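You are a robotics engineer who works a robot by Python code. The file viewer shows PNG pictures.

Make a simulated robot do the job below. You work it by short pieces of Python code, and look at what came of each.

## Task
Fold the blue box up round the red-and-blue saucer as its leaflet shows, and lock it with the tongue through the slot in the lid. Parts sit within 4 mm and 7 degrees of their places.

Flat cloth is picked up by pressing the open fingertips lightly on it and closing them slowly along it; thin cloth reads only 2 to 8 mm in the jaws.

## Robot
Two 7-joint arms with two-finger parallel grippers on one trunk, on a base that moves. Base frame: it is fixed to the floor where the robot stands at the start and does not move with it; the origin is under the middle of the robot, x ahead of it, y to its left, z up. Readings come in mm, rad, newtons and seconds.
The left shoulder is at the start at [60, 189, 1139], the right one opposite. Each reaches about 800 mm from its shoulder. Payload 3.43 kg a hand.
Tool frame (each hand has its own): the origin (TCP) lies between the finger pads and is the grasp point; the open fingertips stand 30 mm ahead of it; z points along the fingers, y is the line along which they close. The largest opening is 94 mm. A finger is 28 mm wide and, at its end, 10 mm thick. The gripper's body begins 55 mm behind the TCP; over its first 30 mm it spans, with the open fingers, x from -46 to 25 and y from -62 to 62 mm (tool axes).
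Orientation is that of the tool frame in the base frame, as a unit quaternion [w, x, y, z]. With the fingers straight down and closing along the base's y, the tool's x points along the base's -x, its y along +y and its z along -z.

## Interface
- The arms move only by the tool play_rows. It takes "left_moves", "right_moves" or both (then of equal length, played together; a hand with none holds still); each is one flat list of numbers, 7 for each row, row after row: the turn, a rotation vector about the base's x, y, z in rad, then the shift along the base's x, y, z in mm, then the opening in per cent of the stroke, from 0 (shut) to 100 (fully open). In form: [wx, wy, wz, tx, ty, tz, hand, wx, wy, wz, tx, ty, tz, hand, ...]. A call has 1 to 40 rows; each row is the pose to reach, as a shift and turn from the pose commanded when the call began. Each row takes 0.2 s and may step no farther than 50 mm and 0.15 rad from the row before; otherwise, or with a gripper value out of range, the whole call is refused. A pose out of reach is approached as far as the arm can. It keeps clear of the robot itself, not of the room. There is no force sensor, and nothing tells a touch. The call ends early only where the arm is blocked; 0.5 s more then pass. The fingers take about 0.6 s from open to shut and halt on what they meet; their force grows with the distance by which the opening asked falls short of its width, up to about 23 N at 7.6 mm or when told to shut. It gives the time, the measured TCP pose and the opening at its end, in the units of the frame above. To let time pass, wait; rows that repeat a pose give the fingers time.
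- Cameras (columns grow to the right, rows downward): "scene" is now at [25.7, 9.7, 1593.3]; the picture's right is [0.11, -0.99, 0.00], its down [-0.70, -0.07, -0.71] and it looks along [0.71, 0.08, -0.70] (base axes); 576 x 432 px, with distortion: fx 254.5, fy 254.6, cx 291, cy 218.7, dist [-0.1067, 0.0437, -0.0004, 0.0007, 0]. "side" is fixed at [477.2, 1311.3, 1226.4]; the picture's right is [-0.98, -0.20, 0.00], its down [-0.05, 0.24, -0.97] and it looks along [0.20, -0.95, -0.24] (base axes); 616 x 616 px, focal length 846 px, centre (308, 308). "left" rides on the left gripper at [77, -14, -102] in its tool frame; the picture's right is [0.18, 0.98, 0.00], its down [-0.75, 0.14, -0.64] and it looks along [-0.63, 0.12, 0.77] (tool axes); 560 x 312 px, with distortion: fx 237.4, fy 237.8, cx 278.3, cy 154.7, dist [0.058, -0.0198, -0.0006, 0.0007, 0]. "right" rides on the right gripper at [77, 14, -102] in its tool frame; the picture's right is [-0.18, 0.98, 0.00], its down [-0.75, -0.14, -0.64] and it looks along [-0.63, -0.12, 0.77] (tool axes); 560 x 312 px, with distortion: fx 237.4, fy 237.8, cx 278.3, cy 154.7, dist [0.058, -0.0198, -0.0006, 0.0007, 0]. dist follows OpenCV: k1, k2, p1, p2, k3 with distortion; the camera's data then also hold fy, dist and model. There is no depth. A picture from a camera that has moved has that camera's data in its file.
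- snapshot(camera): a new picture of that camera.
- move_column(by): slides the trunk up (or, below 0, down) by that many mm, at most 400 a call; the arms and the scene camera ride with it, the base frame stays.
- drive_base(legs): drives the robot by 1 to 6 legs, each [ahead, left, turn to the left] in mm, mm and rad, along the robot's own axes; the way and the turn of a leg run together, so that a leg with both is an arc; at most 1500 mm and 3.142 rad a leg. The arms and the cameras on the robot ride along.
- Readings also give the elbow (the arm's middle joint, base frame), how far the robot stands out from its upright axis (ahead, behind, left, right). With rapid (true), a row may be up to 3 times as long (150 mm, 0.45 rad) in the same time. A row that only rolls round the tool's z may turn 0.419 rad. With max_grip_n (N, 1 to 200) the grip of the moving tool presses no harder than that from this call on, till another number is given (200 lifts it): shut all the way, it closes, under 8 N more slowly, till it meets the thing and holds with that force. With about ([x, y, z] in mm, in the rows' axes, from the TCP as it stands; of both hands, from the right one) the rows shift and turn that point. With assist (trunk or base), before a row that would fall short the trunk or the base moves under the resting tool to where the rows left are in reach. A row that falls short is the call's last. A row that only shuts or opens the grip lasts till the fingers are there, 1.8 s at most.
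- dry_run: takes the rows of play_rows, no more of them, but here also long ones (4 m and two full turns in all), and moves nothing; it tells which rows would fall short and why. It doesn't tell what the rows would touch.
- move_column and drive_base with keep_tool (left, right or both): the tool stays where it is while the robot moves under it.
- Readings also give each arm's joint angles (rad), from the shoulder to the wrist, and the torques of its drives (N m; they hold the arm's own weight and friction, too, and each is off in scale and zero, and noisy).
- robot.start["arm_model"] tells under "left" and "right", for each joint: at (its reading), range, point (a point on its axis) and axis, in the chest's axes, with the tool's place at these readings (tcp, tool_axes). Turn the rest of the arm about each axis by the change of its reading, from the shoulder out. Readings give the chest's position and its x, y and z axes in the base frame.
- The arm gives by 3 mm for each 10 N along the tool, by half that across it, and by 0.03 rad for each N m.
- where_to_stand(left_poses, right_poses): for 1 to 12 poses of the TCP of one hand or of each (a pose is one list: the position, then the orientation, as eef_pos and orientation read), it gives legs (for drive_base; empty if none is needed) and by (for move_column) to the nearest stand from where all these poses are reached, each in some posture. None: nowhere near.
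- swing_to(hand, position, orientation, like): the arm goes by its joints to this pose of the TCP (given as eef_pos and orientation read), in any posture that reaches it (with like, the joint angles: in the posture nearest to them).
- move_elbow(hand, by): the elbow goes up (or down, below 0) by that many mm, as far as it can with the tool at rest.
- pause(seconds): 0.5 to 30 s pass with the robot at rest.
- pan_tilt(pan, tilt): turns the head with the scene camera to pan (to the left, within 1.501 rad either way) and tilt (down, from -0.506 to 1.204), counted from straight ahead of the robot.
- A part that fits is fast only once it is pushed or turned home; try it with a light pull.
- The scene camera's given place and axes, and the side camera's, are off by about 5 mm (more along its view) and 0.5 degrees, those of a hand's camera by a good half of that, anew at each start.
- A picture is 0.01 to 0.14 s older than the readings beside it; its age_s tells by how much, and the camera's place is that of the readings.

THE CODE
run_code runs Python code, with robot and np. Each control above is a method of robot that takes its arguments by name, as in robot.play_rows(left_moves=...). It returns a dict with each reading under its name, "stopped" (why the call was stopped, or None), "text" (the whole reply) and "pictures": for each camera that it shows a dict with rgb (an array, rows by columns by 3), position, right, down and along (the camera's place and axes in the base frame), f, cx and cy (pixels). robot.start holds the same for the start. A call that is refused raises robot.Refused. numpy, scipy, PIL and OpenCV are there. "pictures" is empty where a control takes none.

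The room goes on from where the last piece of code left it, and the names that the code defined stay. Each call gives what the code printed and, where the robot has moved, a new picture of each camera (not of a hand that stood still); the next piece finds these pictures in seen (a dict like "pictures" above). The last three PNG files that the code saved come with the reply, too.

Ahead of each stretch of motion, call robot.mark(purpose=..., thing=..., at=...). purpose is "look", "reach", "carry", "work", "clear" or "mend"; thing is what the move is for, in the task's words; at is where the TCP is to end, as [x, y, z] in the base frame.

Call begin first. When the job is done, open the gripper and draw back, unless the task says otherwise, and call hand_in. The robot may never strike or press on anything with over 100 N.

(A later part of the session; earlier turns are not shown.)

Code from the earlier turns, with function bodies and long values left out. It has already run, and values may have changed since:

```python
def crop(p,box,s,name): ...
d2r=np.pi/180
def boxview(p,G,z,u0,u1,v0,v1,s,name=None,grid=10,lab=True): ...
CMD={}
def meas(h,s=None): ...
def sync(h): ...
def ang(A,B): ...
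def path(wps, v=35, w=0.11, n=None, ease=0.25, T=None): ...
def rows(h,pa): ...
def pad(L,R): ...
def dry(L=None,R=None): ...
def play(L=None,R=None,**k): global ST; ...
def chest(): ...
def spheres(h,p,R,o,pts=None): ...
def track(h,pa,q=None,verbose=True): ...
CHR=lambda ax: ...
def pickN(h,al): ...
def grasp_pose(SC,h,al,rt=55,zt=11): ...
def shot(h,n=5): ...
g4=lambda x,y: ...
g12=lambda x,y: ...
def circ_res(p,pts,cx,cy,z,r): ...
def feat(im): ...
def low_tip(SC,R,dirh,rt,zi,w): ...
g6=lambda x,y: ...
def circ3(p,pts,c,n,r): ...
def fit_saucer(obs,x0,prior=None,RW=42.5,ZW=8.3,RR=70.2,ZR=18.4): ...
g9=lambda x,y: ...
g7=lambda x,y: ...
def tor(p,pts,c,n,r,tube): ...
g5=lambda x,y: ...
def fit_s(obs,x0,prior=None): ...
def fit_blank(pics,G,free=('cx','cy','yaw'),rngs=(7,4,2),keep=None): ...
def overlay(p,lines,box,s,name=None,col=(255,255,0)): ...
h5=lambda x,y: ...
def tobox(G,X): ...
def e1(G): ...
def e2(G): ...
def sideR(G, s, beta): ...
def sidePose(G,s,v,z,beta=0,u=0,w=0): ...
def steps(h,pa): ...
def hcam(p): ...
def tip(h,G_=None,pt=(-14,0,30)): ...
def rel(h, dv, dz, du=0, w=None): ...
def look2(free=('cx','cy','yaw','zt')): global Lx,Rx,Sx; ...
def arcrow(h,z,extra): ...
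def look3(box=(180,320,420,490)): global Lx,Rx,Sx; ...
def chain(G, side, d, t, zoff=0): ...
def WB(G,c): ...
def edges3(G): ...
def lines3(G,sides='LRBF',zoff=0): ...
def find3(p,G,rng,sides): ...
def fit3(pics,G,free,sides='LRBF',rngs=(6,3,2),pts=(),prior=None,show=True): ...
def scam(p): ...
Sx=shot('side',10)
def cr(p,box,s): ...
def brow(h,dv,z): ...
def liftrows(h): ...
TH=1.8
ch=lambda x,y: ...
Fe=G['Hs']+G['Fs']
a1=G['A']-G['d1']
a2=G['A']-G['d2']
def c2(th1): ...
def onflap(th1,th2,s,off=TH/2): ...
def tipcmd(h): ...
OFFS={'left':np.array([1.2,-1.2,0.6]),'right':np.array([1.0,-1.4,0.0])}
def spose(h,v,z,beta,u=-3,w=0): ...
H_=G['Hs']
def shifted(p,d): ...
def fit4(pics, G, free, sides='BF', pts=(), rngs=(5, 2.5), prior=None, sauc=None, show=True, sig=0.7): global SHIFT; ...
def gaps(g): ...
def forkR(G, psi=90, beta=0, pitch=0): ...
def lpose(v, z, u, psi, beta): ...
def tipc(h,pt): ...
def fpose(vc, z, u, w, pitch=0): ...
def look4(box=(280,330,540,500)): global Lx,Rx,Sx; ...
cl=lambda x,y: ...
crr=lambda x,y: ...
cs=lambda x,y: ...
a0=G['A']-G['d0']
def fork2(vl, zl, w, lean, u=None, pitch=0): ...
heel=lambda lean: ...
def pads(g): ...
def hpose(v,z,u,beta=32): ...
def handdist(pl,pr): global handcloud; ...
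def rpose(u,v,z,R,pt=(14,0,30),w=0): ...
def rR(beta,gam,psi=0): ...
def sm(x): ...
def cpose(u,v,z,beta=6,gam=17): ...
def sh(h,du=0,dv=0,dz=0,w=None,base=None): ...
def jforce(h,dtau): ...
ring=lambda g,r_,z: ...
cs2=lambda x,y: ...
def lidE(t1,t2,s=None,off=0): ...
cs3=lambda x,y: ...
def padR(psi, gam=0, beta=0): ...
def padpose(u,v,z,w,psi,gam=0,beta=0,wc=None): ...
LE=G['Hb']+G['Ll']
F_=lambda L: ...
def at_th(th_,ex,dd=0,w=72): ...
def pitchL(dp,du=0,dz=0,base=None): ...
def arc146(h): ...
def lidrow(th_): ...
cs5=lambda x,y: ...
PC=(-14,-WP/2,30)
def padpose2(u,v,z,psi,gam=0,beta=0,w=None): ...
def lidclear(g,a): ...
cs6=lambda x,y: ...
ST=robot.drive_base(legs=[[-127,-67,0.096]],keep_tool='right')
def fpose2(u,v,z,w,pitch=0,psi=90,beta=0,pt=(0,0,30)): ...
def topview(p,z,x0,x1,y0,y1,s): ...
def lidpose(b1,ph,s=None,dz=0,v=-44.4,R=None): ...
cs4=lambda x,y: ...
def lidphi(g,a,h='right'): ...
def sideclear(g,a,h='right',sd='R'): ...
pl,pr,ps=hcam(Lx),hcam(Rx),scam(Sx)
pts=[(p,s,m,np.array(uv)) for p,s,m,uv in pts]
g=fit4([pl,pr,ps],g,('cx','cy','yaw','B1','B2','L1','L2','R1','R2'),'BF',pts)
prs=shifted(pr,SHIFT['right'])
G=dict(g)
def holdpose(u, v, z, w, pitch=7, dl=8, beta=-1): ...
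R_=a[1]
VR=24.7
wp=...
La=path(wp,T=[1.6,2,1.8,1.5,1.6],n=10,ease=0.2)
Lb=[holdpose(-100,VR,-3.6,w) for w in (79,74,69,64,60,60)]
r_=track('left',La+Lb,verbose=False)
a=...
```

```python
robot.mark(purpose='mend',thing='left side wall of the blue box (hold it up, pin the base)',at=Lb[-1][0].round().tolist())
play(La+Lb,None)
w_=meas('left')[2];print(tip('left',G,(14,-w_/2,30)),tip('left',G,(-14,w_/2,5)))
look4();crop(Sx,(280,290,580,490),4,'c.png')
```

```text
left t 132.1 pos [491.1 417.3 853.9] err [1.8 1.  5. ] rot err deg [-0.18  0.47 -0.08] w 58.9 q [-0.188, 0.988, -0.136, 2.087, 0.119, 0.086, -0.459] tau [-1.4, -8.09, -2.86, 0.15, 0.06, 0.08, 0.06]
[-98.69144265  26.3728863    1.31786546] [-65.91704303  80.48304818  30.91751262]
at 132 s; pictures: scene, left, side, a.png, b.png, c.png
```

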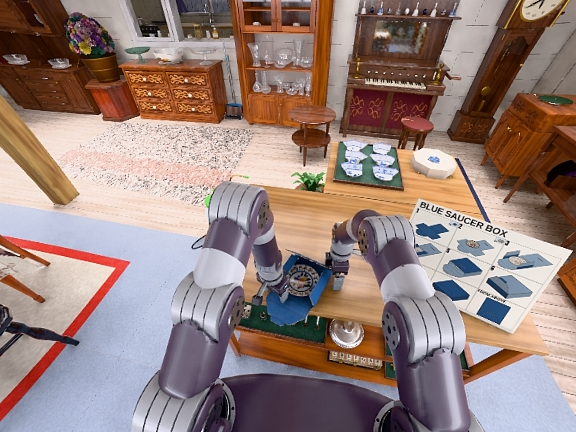

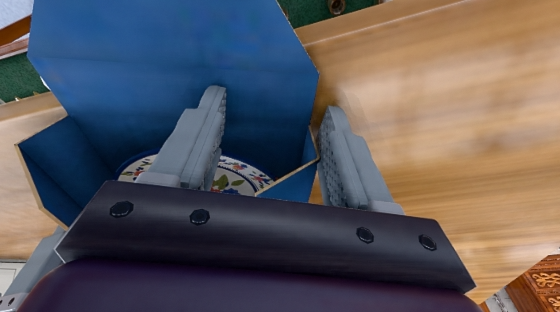

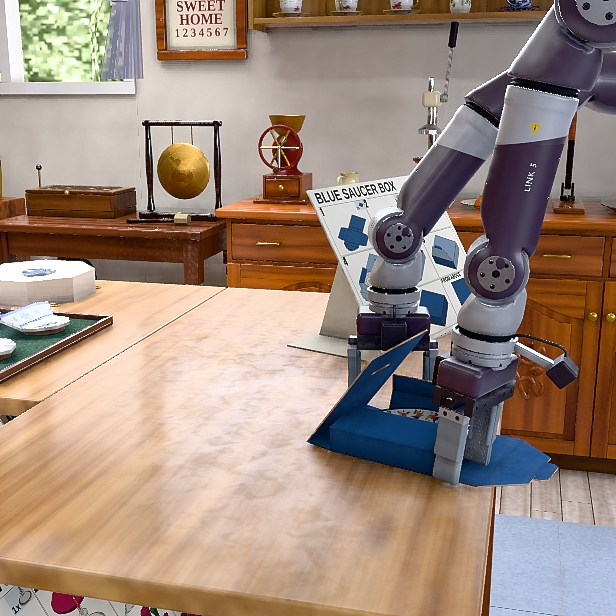

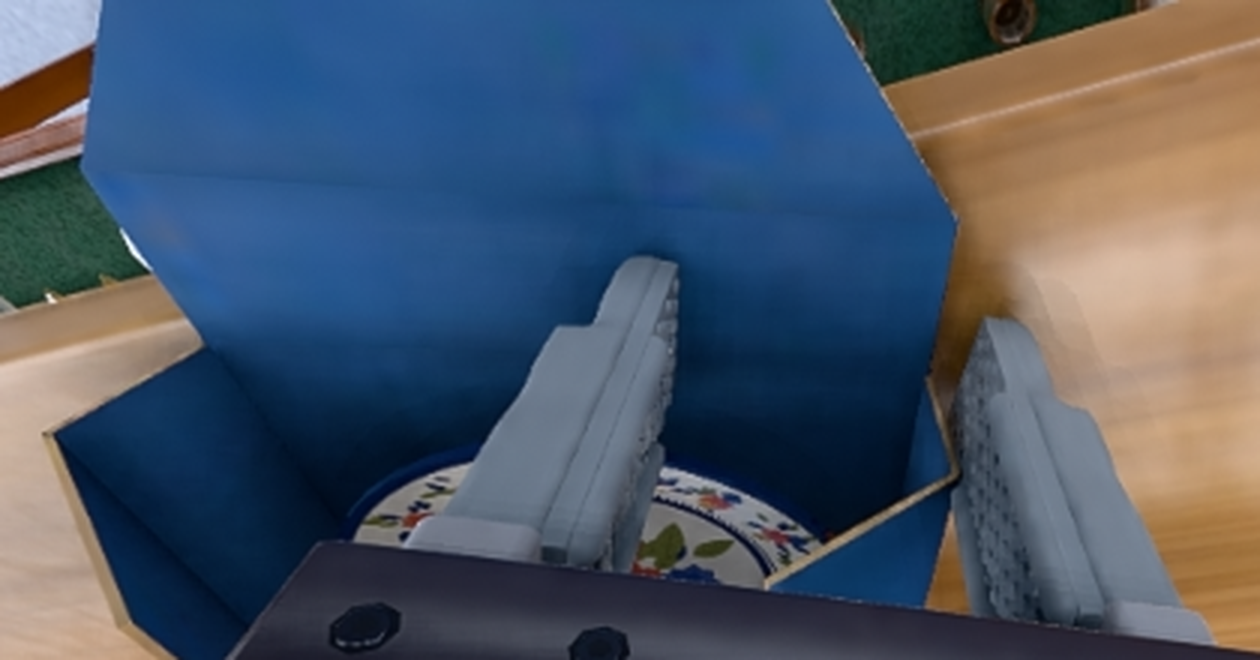

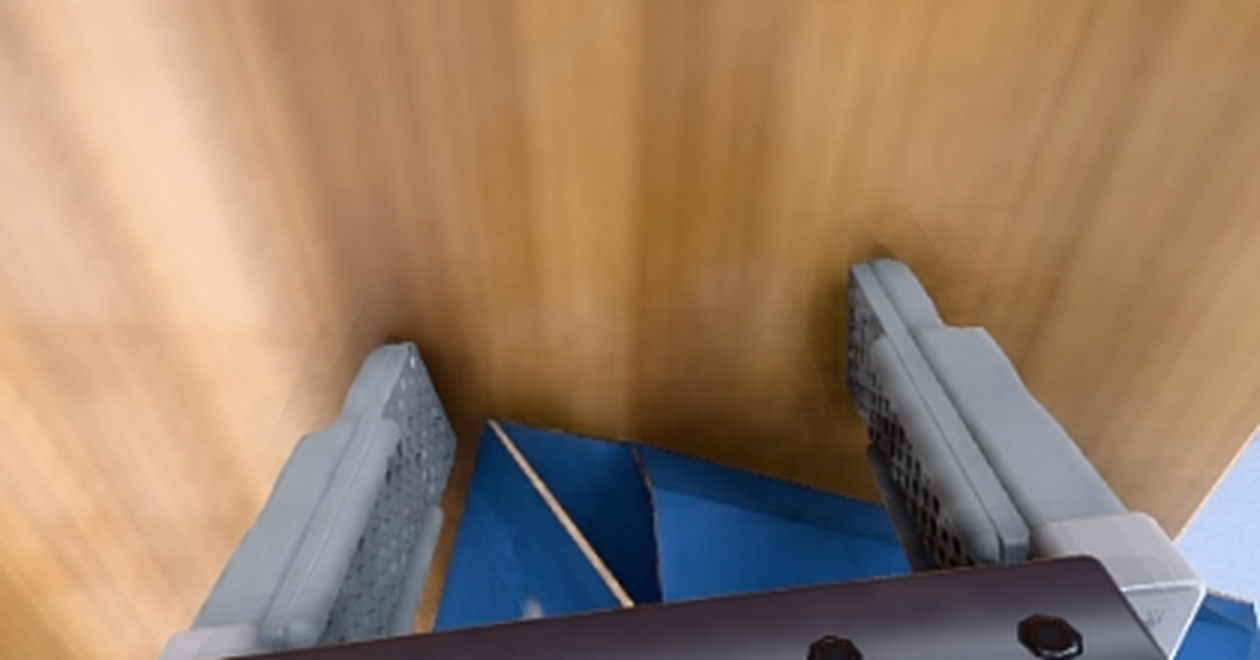

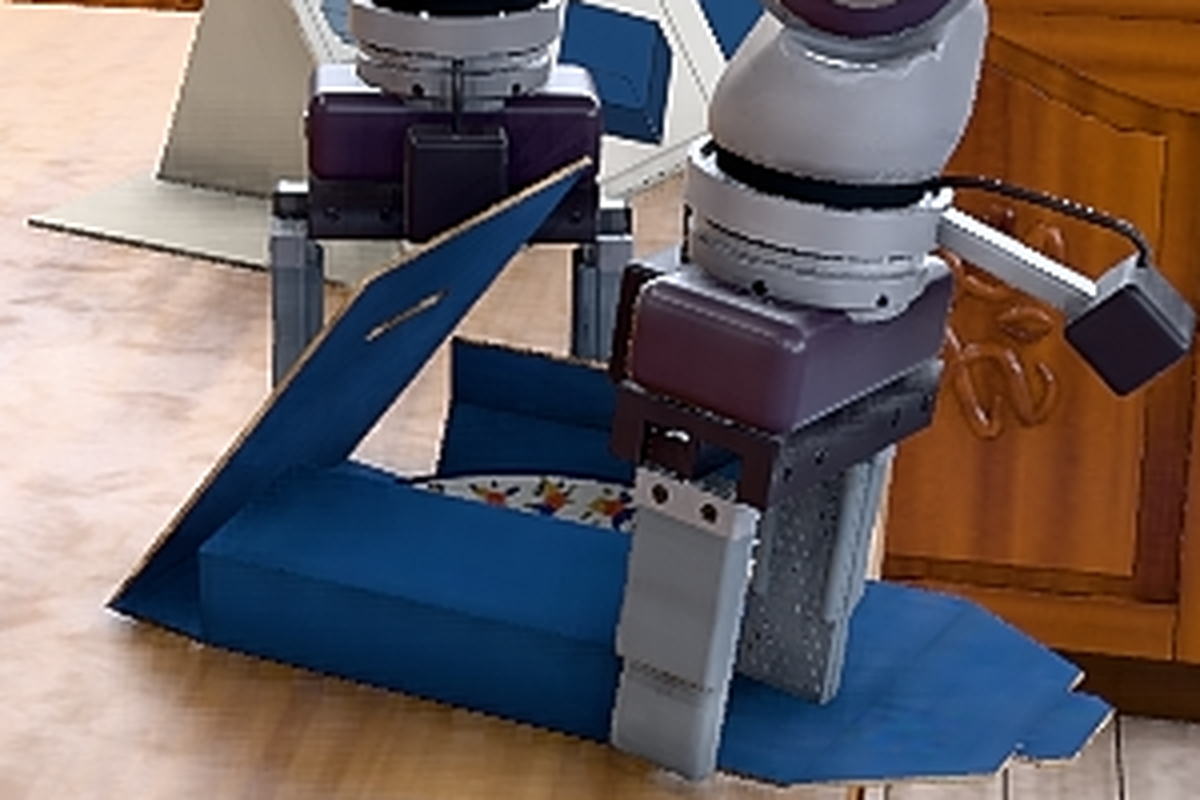

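```python
pl,pr,ps=hcam(Lx),hcam(Rx),scam(Sx)
pts=[(ps,'L',(H_,a1),cs4(200,550)),(ps,'R',(Fe,a2),cs4(454,338)),(ps,'B',(G['Hb'],G['Wb']),cs4(108,605)),(ps,'B',(LE,-G['Wb']),cs4(589,159)),(ps,'B',(LE,G['Wb']),cs4(368,280)),
     (pr,'R',(H_,a1),crr(651,486)),(pr,'B',(G['Hb'],-G['Wb']),crr(492,420)),(pr,'R',(0.01,a0),crr(635,443)),
     (pl,'R',(H_,-a1),cl(47,434)),(pl,'R',(Fe,-a2),cl(123,626)),(pl,'L',(H_,-a1),cl(954,476)),(pl,'L',(Fe,-a2),cl(766,586))]
pts=[(p,s,m,np.array(uv)) for p,s,m,uv in pts]
g=dict(G,L1=82,L2=70)
g=fit4([pl,pr,ps],g,('cx','cy','yaw','B1','B2','L1','L2','R1','R2'),'BF',pts)
for s in 'LR': print(s,np.round(chain(g,s,H_,a1),1),np.round(chain(g,s,Fe,a2),1))
print(meas('right')[0],CMD['right'][0],ST['robot x, y, heading'],ST['chest position'])
G=dict(g)
print(lidE(g['B1'],g['B2'],0),tipc('right',PC),tip('right',g,PC),tobox(g,meas('right')[0]+SHIFT['right']+meas('right')[1]@np.array(PC)))
```

```text
cx=553.6±0.3 cy=339.9±0.5 yaw=-0.3479±0.002 B1=5.8±0.8 B2=121.1±0.7 L1=84.4±0.6 L2=68.4±1.0 R1=65.1±0.7 R2=63.9±0.9 [17, 5, 101] rms 0.46 shifts [ 0.4 -0.4  0.3  0.6  0.1  0.6 -0.1  0.   0.1]
point residuals [(0.3, -0.2), (-0.6, -0.4), (-0.1, 0.5), (0.8, 0.8), (1.1, 0.6), (1.6, 0.1), (-0.8, -0.1), (-1.1, 1.3), (-0.0, 0.4), (-0.0, -0.2), (0.3, 0.2), (-0.2, 0.1)]
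L [73.  77.5 30.9] [61.1 42.  49.1]
R [ 73.  -87.3  28.2] [ 61.1 -62.2  59.3]
[595.2 221.3 851.1] [594.32028049 220.19959375 850.28052488] [56.9, 280.5, 0.053] [57.9, 281.2, 1150.2]
[107.01890238   4.14702488] [110.88125512 -65.35058113  -0.4       ] [111.29463407 -63.85543312   0.55663618] [111.84598496 -63.56352652   1.13469639]
at 132 s; pictures: none, as the robot has not moved
```

```python
OFFS['right']=np.array([0.7,1.6,1.2]);VP=-63.8
def nosepose(th_,ex,psi=28,d0=3.4,v=None,gam=0.5):
    E=lidE(th_,0,0);return padpose2(E[0]+0.9-ex,VP if v is None else v,E[1]-d0,psi,gam,0)
Ra=[nosepose(t_,ex) for t_,ex in((5.6,-1.6),(5.6,0.8),(6,2.7),(8,3.6),(11,4.2),(15,4.6),(20,4.8),(26,4.6),(32,4.2),(37,3.7),(40,3.3))]
t_=dry(None,Ra);print(t_,steps('right',Ra),[sideclear(G,a) for a in Ra[::3]])
if 'every row is in reach' in t_:
    robot.mark(purpose='work',thing='back wall of the blue box',at=Ra[-1][0].round().tolist())
    play(None,Ra)
    print('corner',tip('right',G,PC),tipc('right',PC))
    look4();crop(Sx,(280,290,580,490),4,'c.png')
```

```text
every row is in reach (np.float64(3.304343477279058), np.float64(0.008332906626168006)) [np.float64(19.0), np.float64(19.0), np.float64(20.0), np.float64(20.0)]
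right t 134.8 pos [581.7 223.8 868.7] err [ 1.1 -1.6  1. ] rot err deg [-0.17 -0.47 -0.45] w 88.9 q [-0.229, 0.878, 0.356, 1.271, 0.0, 0.635, -1.426] tau [-2.0, -16.92, -7.92, -2.25, 0.45, 0.83, -0.26]
corner [ 98.58534488 -66.78733058  18.3       ] [ 96.5338569  -65.4         17.04026614]
at 135 s; pictures: scene, right, side, a.png, b.png, c.png
```

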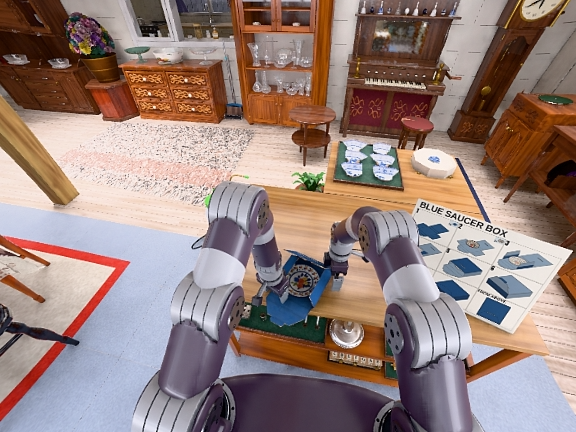

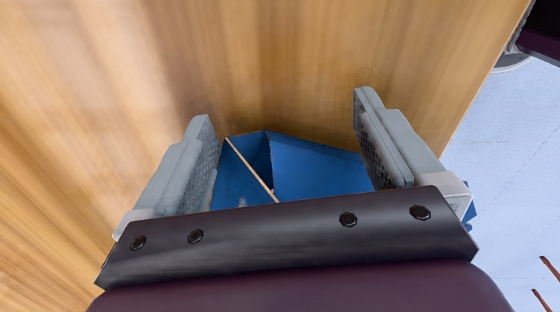

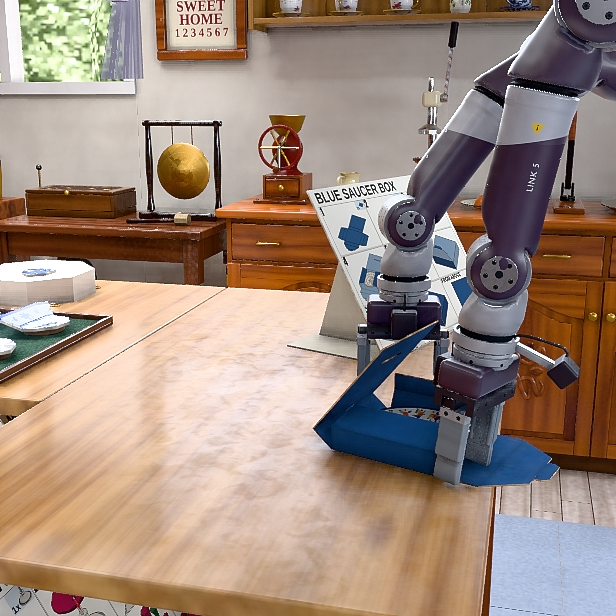

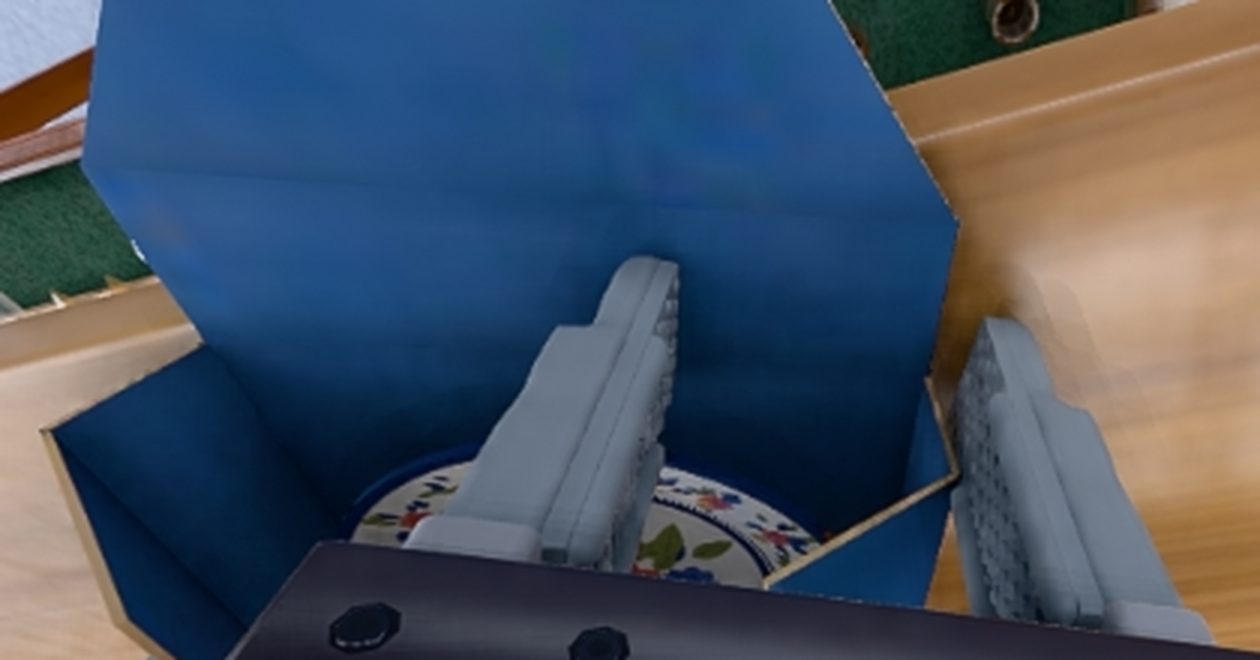

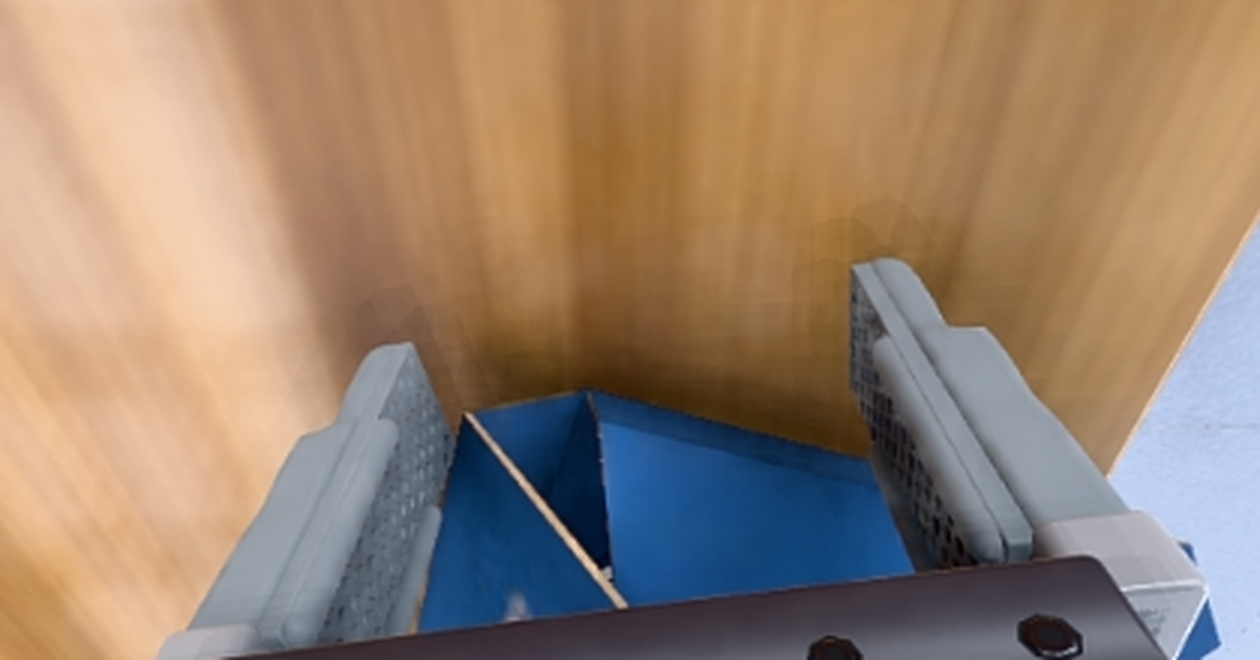

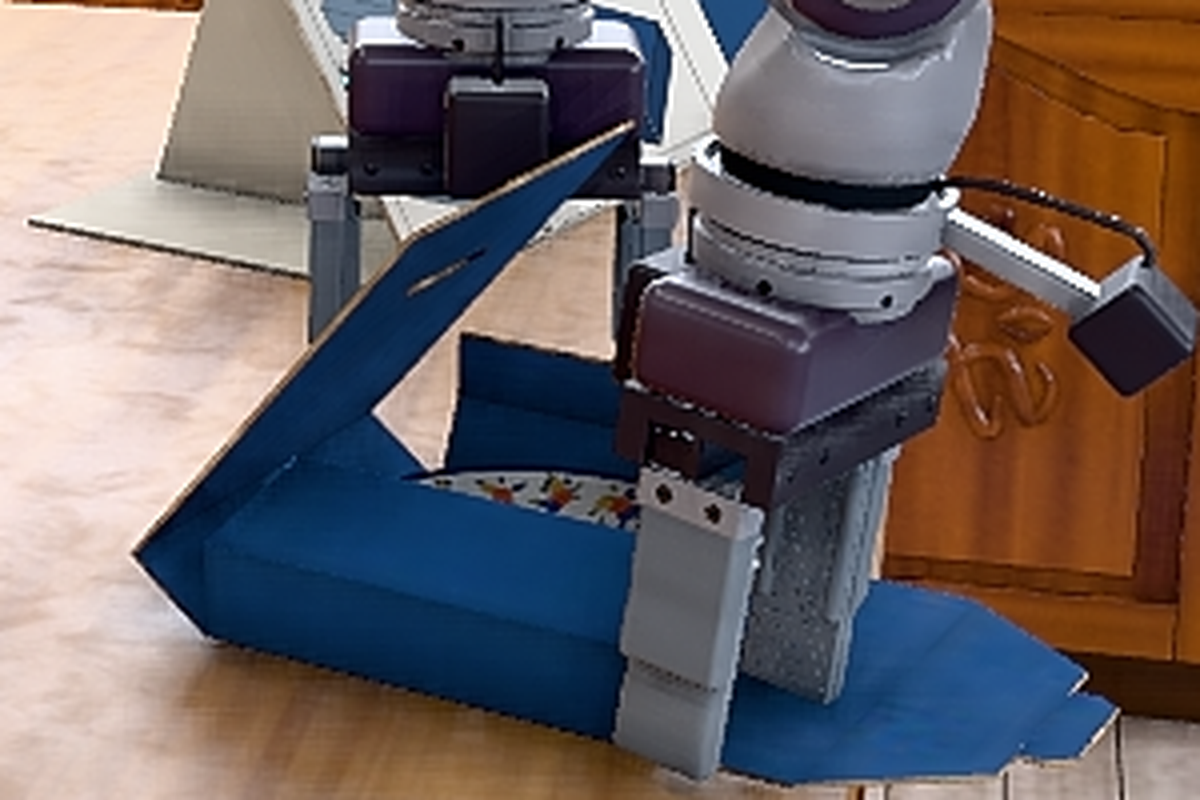

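```python
pl,pr,ps=hcam(Lx),hcam(Rx),scam(Sx)
pts=[(ps,'L',(H_,a1),cs4(206,544)),(ps,'R',(Fe,a2),cs4(461,334)),(ps,'B',(G['Hb'],G['Wb']),cs4(134,553)),(ps,'B',(LE,-G['Wb']),cs4(632,122)),(ps,'B',(LE,G['Wb']),cs4(406,243)),(ps,'B',(0.01,G['Wb']),cs4(208,636)),
     (pr,'R',(H_,a1),crr(599,420)),(pr,'B',(G['Hb'],-G['Wb']),crr(467,413)),(pr,'R',(0.01,a0),crr(589,390)),
     (pl,'R',(H_,-a1),cl(44,431)),(pl,'R',(Fe,-a2),cl(120,622)),(pl,'L',(H_,-a1),cl(954,476)),(pl,'L',(Fe,-a2),cl(765,585))]
pts=[(p,s,m,np.array(uv)) for p,s,m,uv in pts]
g=dict(G,B1=40,B2=89)
g=fit4([pl,pr,ps],g,('cx','cy','yaw','B1','B2','L1','L2','R1','R2'),'BF',pts)
for s in 'LR': print(s,np.round(chain(g,s,H_,a1),1),np.round(chain(g,s,Fe,a2),1))
G=dict(g)
print(lidE(g['B1'],g['B2'],0),tipc('right',PC),tip('right',g,PC),tobox(g,meas('right')[0]+SHIFT['right']+meas('right')[1]@np.array(PC)))
overlay(ps,lines3(g),(280,290,580,490),4,'c.png')
print(tip('left',G,(14,-29.5,30)),tip('left',G,(-14,29.5,5)))
```

```text
cx=552.2±0.3 cy=338.8±0.6 yaw=-0.3550±0.002 B1=38.5±0.9 B2=90.6±0.9 L1=84.2±0.6 L2=69.0±1.0 R1=64.1±0.7 R2=64.8±0.9 [20, 7, 101] rms 0.5 shifts [-0.8 -1.5  1.   0.2  0.1 -0.2  0.1  0.1 -0.1]
point residuals [(0.0, 0.7), (-0.4, 0.4), (-0.3, 0.9), (0.4, 0.7), (1.9, -0.6), (-0.8, 0.3), (0.0, 0.0), (-0.0, 1.3), (-1.0, 2.0), (-0.1, 0.2), (-0.1, 0.0), (0.1, 0.5), (-0.2, 0.1)]
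L [73.  77.7 30.8] [61.1 42.  48.9]
R [ 73.  -87.8  28. ] [ 61.1 -62.6  59.1]
[100.16015453  20.99637657] [ 97.90814078 -63.20024497  17.04026614] [ 99.96934788 -64.57309396  18.3       ] [100.1713789  -64.42670174  18.13688248]
[-98.61148447  25.83750477   0.72817813] [-66.5934129   80.5130627   30.31578461]
at 135 s; pictures: c.png
```

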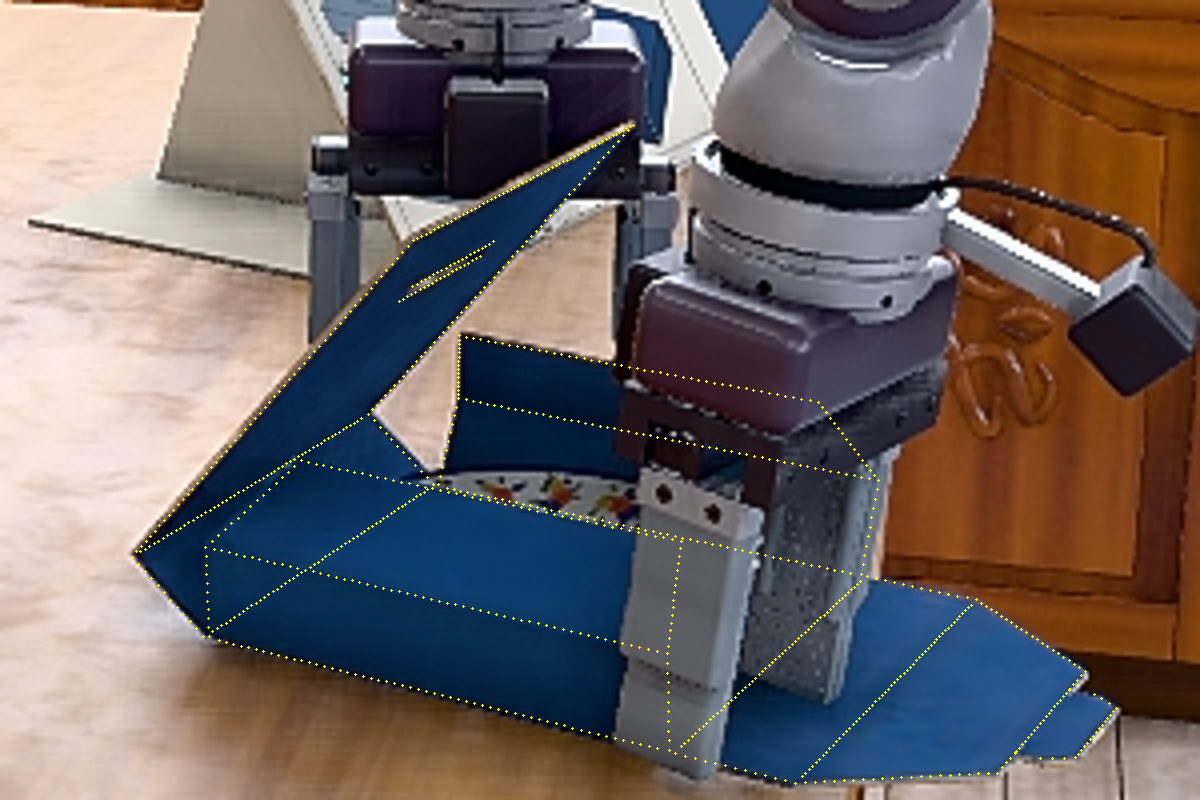

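```python
OFFS['right']=np.array([0.7,0.0,1.2]);VP=-63.2
Ra=[nosepose(t_,ex,ps_,d0,gam=gm) for t_,ex,ps_,d0,gm in((42,2.5,32,2.9,0.4),(48,2.3,39,2.9,0.3),(55,1.9,47,2.7,0.2),(61,1.4,55,2.3,0),(65.5,0.9,63,1.4,0))]
Ra+=[padpose2(u,VP,z,ps_,gm,0) for u,z,ps_,gm in((88.2,31.8,71,0),(86.3,34.4,78,-0.3),(82,38,83,-0.7),(78,40.8,86,-1),(76,41.8,87,-1))]
t_=dry(None,Ra);print(t_,steps('right',Ra),[sideclear(G,a) for a in Ra[::2]],handdist([CMD['left']],Ra))
r_=track('right',Ra)
if 'every row is in reach' in t_ and steps('right',Ra)[1]<0.15 and min(q[2] for q in r_)>30:
    robot.mark(purpose='work',thing='back wall and lid of the blue box',at=Ra[-1][0].round().tolist())
    play(None,Ra)
    print('corner',tip('right',G,PC),tipc('right',PC))
    look4();crop(Sx,(280,290,580,490),4,'c.png')
```

```text
every row is in reach (np.float64(6.992768212517624), np.float64(0.13966989568666405)) [np.float64(22.0), np.float64(27.0), np.float64(24.0), np.float64(22.0), np.float64(14.0)] [119. 124. 131. 133. 135. 139. 141. 141. 140. 138.]
0 [-0.22  0.88  0.35  1.27  0.01  0.64 -1.5 ] err 0.0 leaf 139 (0)
1 [-0.22  0.87  0.35  1.27  0.    0.64 -1.63] err 0.0 leaf 131 (0)
2 [-0.21  0.87  0.35  1.27  0.    0.65 -1.78] err 0.0 leaf 125 (0)
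3 [-0.2   0.87  0.35  1.27 -0.    0.65 -1.92] err 0.0 leaf 120 (0)
4 [-0.19  0.87  0.34  1.26 -0.    0.66 -2.07] err 0.0 leaf 118 (0)
5 [-0.18  0.88  0.33  1.24 -0.    0.68 -2.22] err 0.0 leaf 118 (0)
6 [-0.18  0.89  0.32  1.24 -0.01  0.69 -2.34] err 0.0 leaf 123 (0)
7 [-0.18  0.87  0.33  1.25 -0.01  0.69 -2.42] err 0.0 leaf 124 (13)
8 [-0.19  0.86  0.33  1.26 -0.02  0.68 -2.47] err 0.0 leaf 125 (13)
9 [-0.19  0.85  0.33  1.26 -0.02  0.68 -2.48] err 0.0 leaf 125 (13)
9 [-0.19  0.85  0.33  1.26 -0.02  0.68 -2.48] err 0.0 leaf 125 (13)
min leaf 118 max err 0.0
right t 137.3 pos [597.3 209.  891.2] err [1.6 1.4 0. ] rot err deg [-0.26 -0.34 -0.56] w 87.8 q [-0.194, 0.843, 0.34, 1.264, -0.024, 0.672, -2.463] tau [-1.71, -16.72, -7.94, -2.54, 0.36, 0.76, -0.2]
corner [ 76.9429524  -61.3104531   40.42339042] [ 75.3 -63.2  40.6]
at 137 s; pictures: scene, right, side, a.png, b.png, c.png
```

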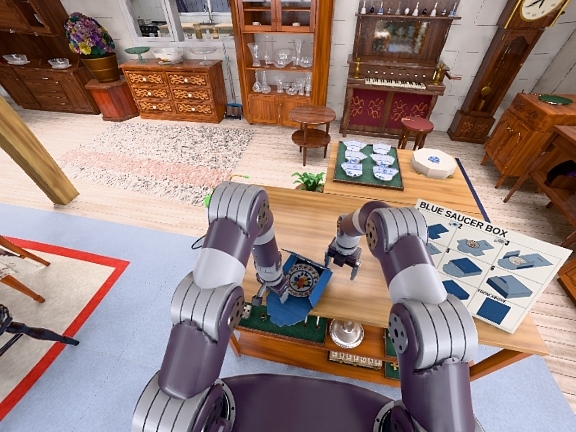

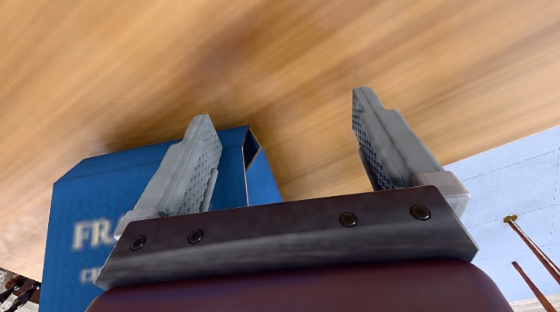

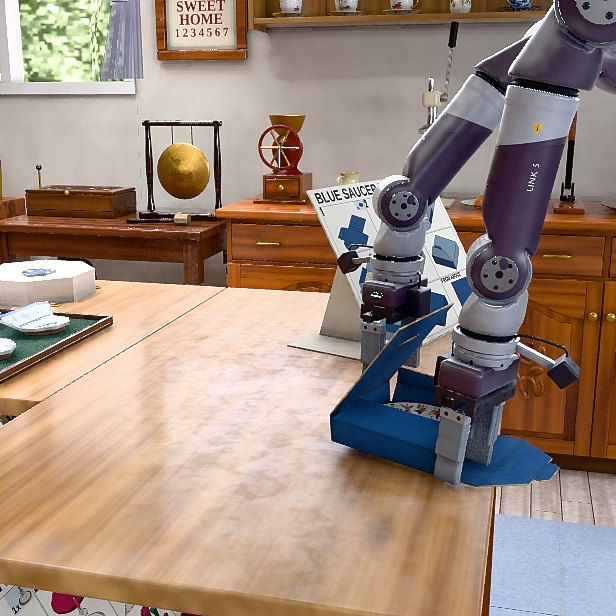

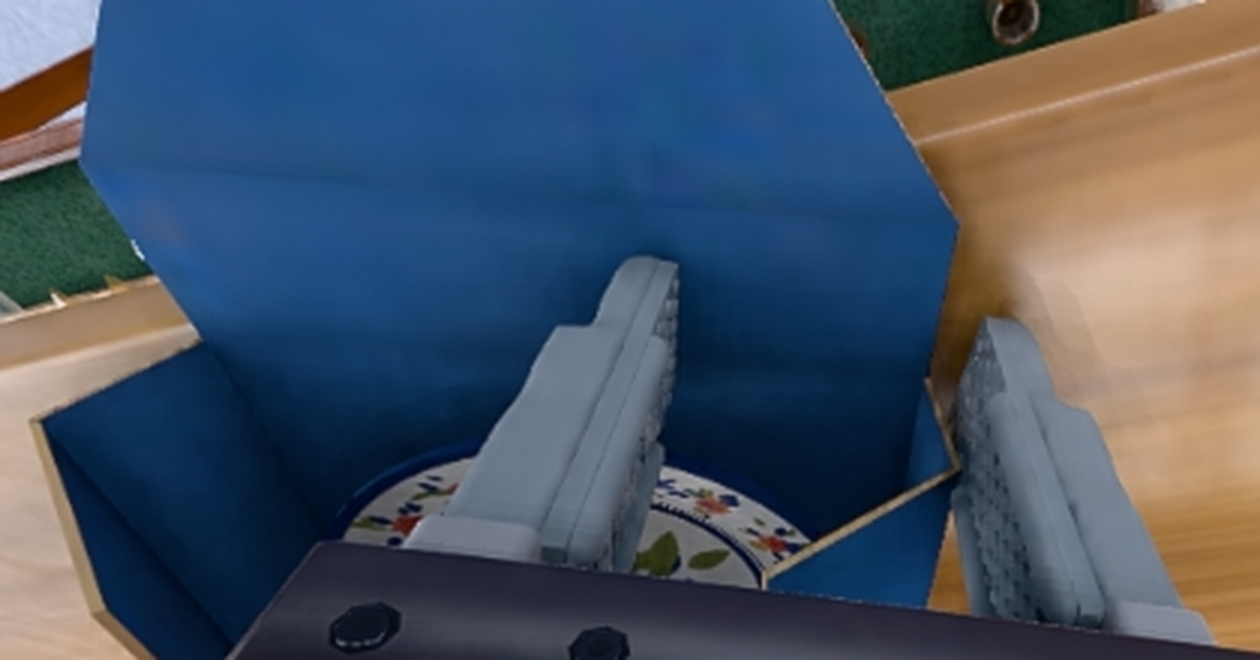

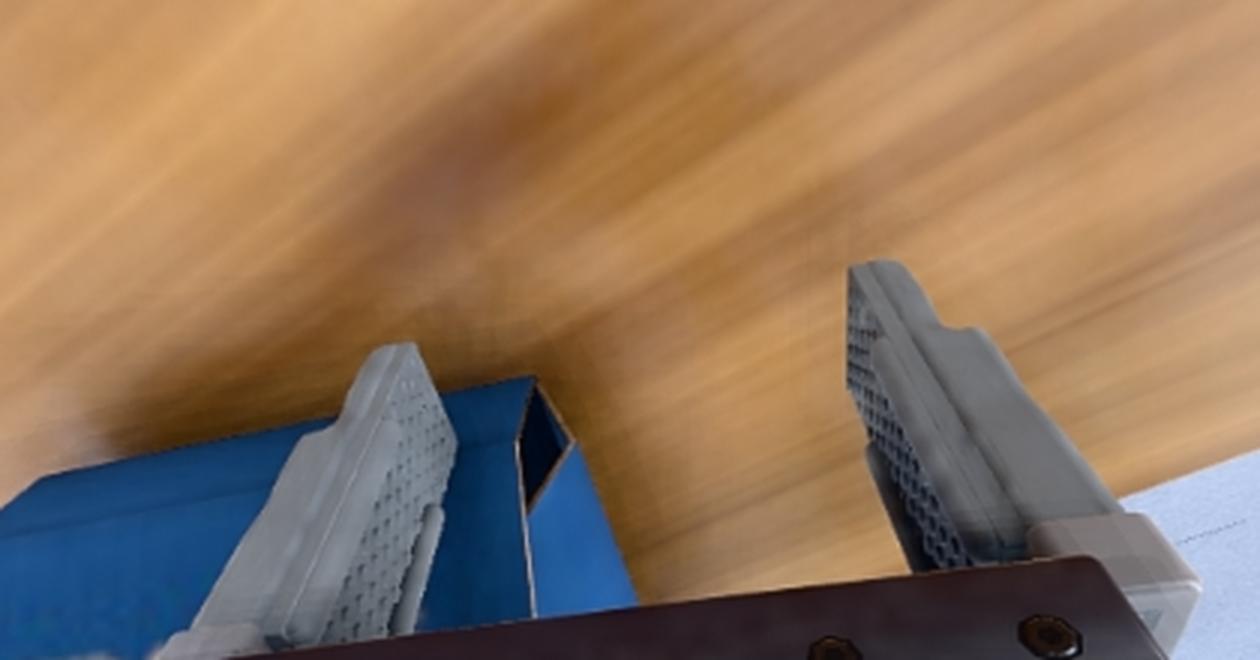

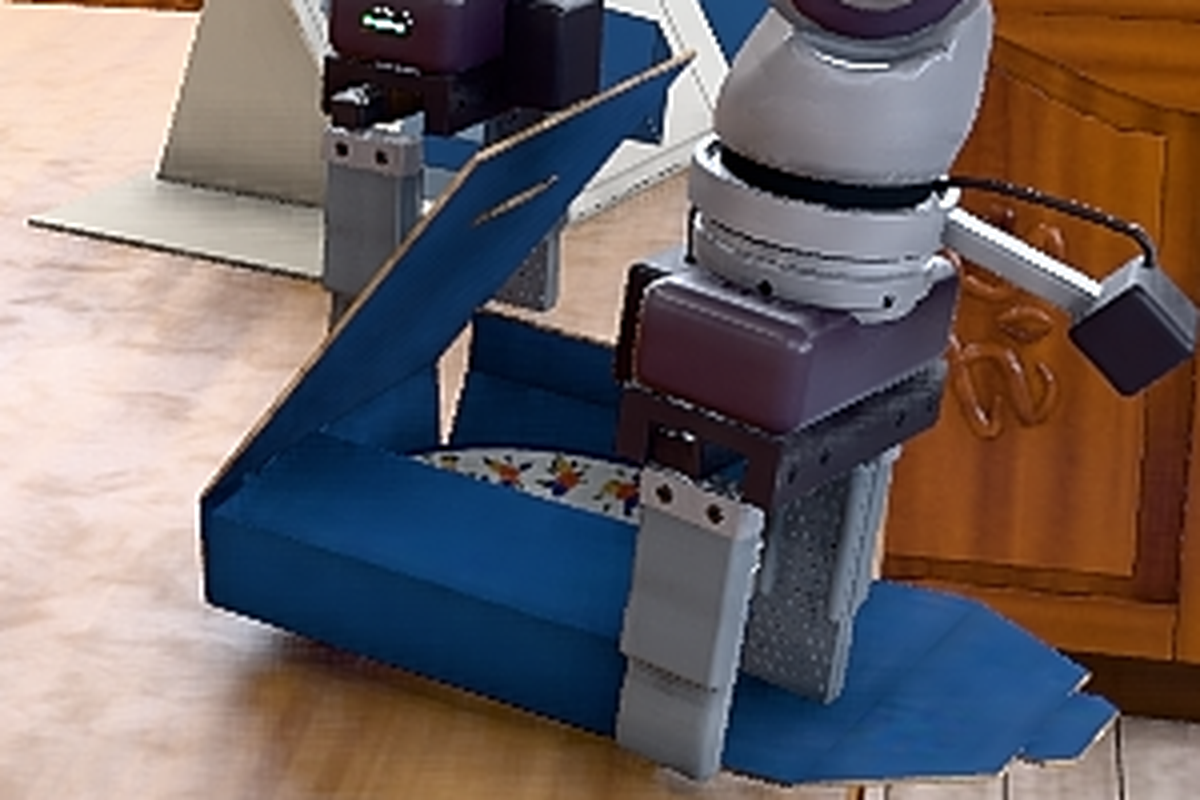

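```python
chain0=chain
def chain(G,side,d,t,zoff=0):
    u,v,z=chain0(G,side,d,t,zoff);al=G.get('al',0)*d2r
    if al and side!='F':
        du,dz=u+G['A'],z-TH/2;u=-G['A']+du*np.cos(al)-dz*np.sin(al);z=TH/2+du*np.sin(al)+dz*np.cos(al)
    return u,v,z
pl,pr,ps=hcam(Lx),hcam(Rx),scam(Sx)
pts=[(ps,'R',(Fe,a2),cs4(474,308)),(ps,'B',(G['Hb'],G['Wb']),cs4(202,497)),(ps,'B',(LE,-G['Wb']),cs4(694,53)),(ps,'B',(LE,G['Wb']),cs4(476,157)),(ps,'B',(0.01,G['Wb']),cs4(207,598)),(ps,'B',(G['Hb'],-G['Wb']),cs4(436,361)),
     (pr,'R',(H_,a1),crr(573,441)),(pr,'B',(G['Hb'],-G['Wb']),crr(518,440)),(pr,'R',(0.01,a0),crr(535,377)),(pr,'B',(0.01,G['Wb']),crr(42,478)),
     (pl,'R',(H_,-a1),cl(36,421)),(pl,'R',(Fe,-a2),cl(96,612)),(pl,'L',(H_,-a1),cl(956,468)),(pl,'L',(Fe,-a2),cl(764,573))]
pts=[(p,s,m,np.array(uv)) for p,s,m,uv in pts]
g=dict(G,B1=76,B2=52,al=4.5)
g=fit4([pl,pr,ps],g,('cx','cy','yaw','al','B1','B2','L1','L2','R1','R2'),'BF',pts)
for s in 'LR': print(s,np.round(chain(g,s,H_,a1),1),np.round(chain(g,s,Fe,a2),1))
print(np.round(chain(g,'B',g['Hb'],0),1),np.round(chain(g,'B',0.01,0),1),tipc('right',PC),tip('right',g,PC),tobox(g,meas('right')[0]+SHIFT['right']+meas('right')[1]@np.array(PC)))
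overlay(ps,lines3(g),(280,290,580,490),4,'c.png')
overlay(shifted(pr,SHIFT['right']),lines3(g),(30,60,330,220),4,'b.png')
```

```text
cx=552.1±0.3 cy=338.5±0.5 yaw=-0.3614±0.002 al=4.1±0.2 B1=82.9±0.6 B2=40.0±0.7 L1=83.3±0.6 L2=71.2±1.1 R1=66.7±0.8 R2=61.6±1.0 [19, 23, 84] rms 0.47 shifts [-0.2 -1.1  1.3 -1.   0.2  0.1  0.1  0.1  0. ]
point residuals [(-0.0, -0.1), (-0.1, 0.6), (1.0, -0.3), (0.8, 0.7), (-0.2, 1.1), (0.1, 0.1), (0.5, -0.8), (-0.2, 0.6), (0.0, 0.6), (-0.4, 0.1), (0.3, 0.1), (0.2, 0.4), (0.4, 0.6), (-0.3, 0.2)]
L [70.4 78.1 41.4] [57.3 42.1 57.7]
R [ 70.6 -86.5  39.1] [ 56.5 -61.8  69.6]
[76.2  0.  43.9] [74.5  0.  11.7] [ 75.3 -63.2  40.6] [ 77.32524174 -60.53855726  40.42339042] [ 76.36143281 -60.74243854  40.55958515]
at 137 s; pictures: c.png, b.png
```

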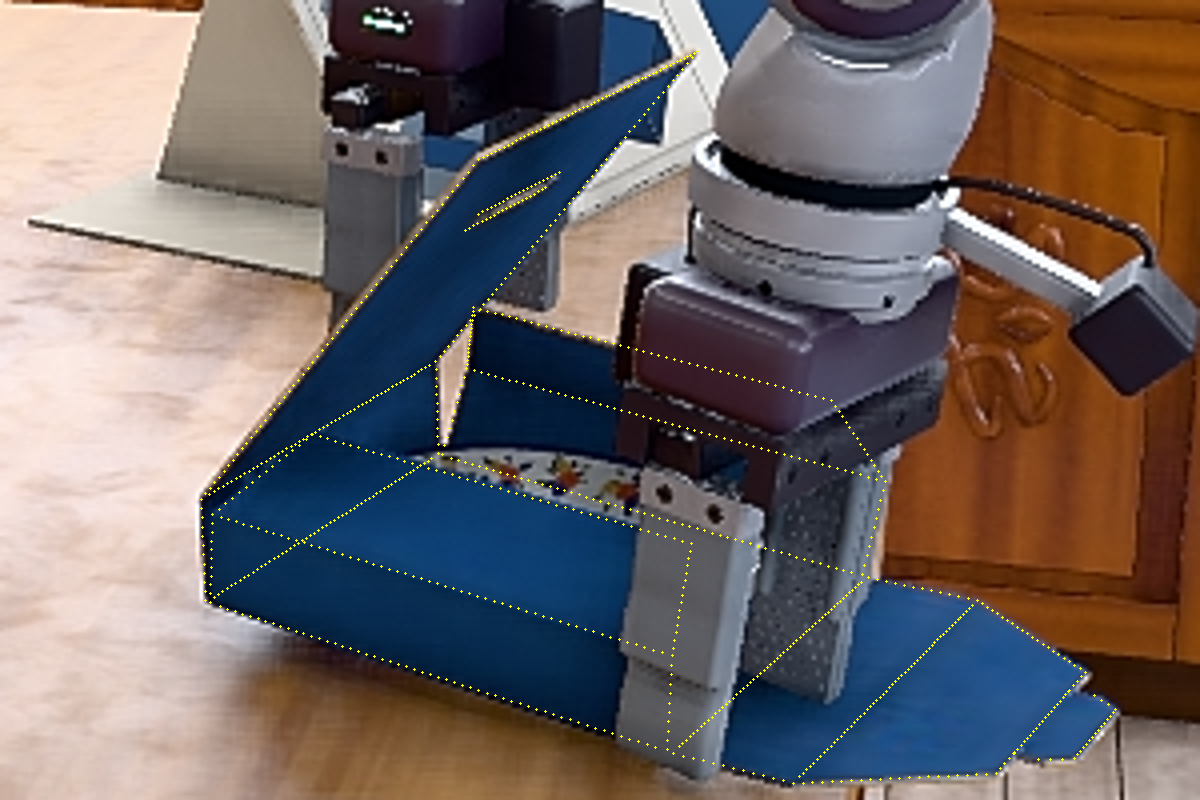

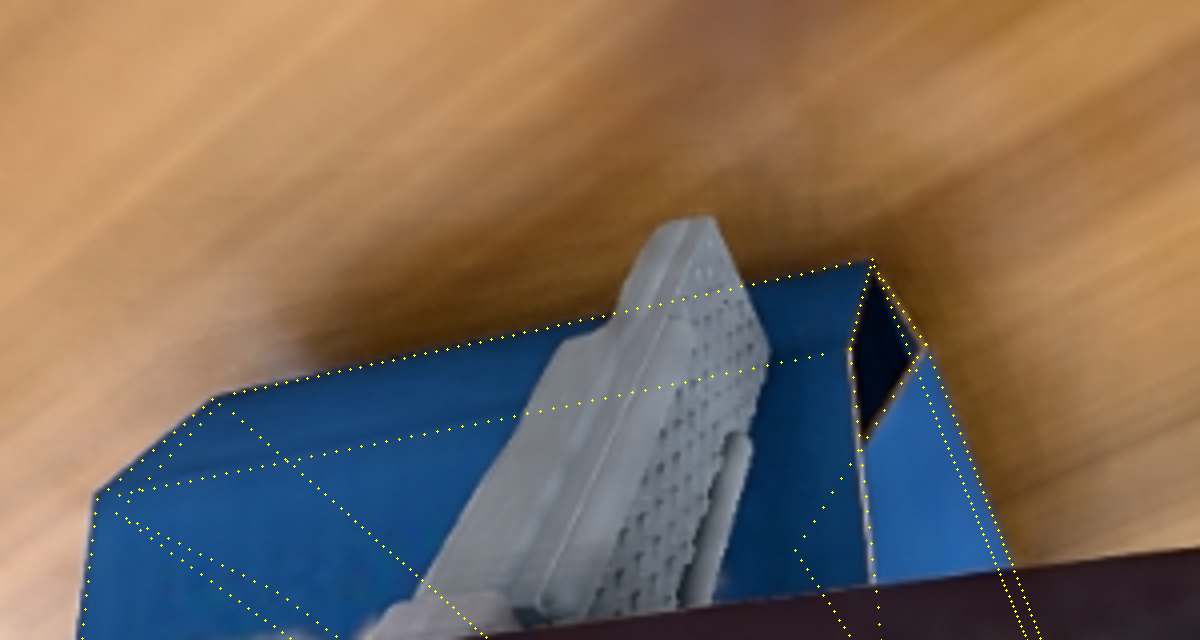

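```python
G=dict(g);print(tipc('right',PC))
OFFS['right']=np.array([0.6,2.0,0.2]);VP=-60.8
def nose(al,b1): return np.array(chain(dict(G,al=al,B1=b1),'B',G['Hb'],0))[[0,2]]
P_=[nose(al,b1)+[0.3,-3.3] for al,b1 in((3.6,80),(2.5,73),(1.3,65),(0.3,57))]+[np.array(x) for x in((96.8,22.5),(100.3,23.5),(101,28.5),(98.5,35),(95.3,39.5),(94,40.5))]
Ra=[padpose2(p_[0],VP,p_[1],87,-1,0) for p_ in P_]
print(np.round(P_,1))
t_=dry(None,Ra);print(t_,steps('right',Ra),[sideclear(G,a) for a in Ra[::2]])
if 'every row is in reach' in t_ and steps('right',Ra)[1]<0.15:
    robot.mark(purpose='mend',thing='back wall and lid of the blue box',at=Ra[-1][0].round().tolist())
    play(None,Ra)
    print('corner',tip('right',G,PC),tipc('right',PC))
    look4();crop(Sx,(280,290,580,490),4,'c.png')
```

```text
[ 75.69439688 -62.43856387  40.6       ]
[[ 78.5  39.1]
 [ 83.2  35.4]
 [ 88.1  30.5]
 [ 92.6  25.5]
 [ 96.8  22.5]
 [100.3  23.5]
 [101.   28.5]
 [ 98.5  35. ]
 [ 95.3  39.5]
 [ 94.   40.5]]
every row is in reach (np.float64(6.964194138592081), np.float64(0.006389930720545666)) [np.float64(18.0), np.float64(24.0), np.float64(28.0), np.float64(33.0), np.float64(32.0)]
right t 139.5 pos [611.2 200.3 892.1] err [-0.7 -0.7  1.2] rot err deg [-0.15 -0.36  0.16] w 88.2 q [-0.169, 0.892, 0.311, 1.199, -0.017, 0.721, -2.498] tau [0.21, -17.01, -9.22, -3.94, -0.01, 0.22, -0.02]
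corner [ 93.11220911 -63.77336617  41.4116911 ] [ 93.4 -62.8  40.3]
at 140 s; pictures: scene, right, side, a.png, b.png, c.png
```

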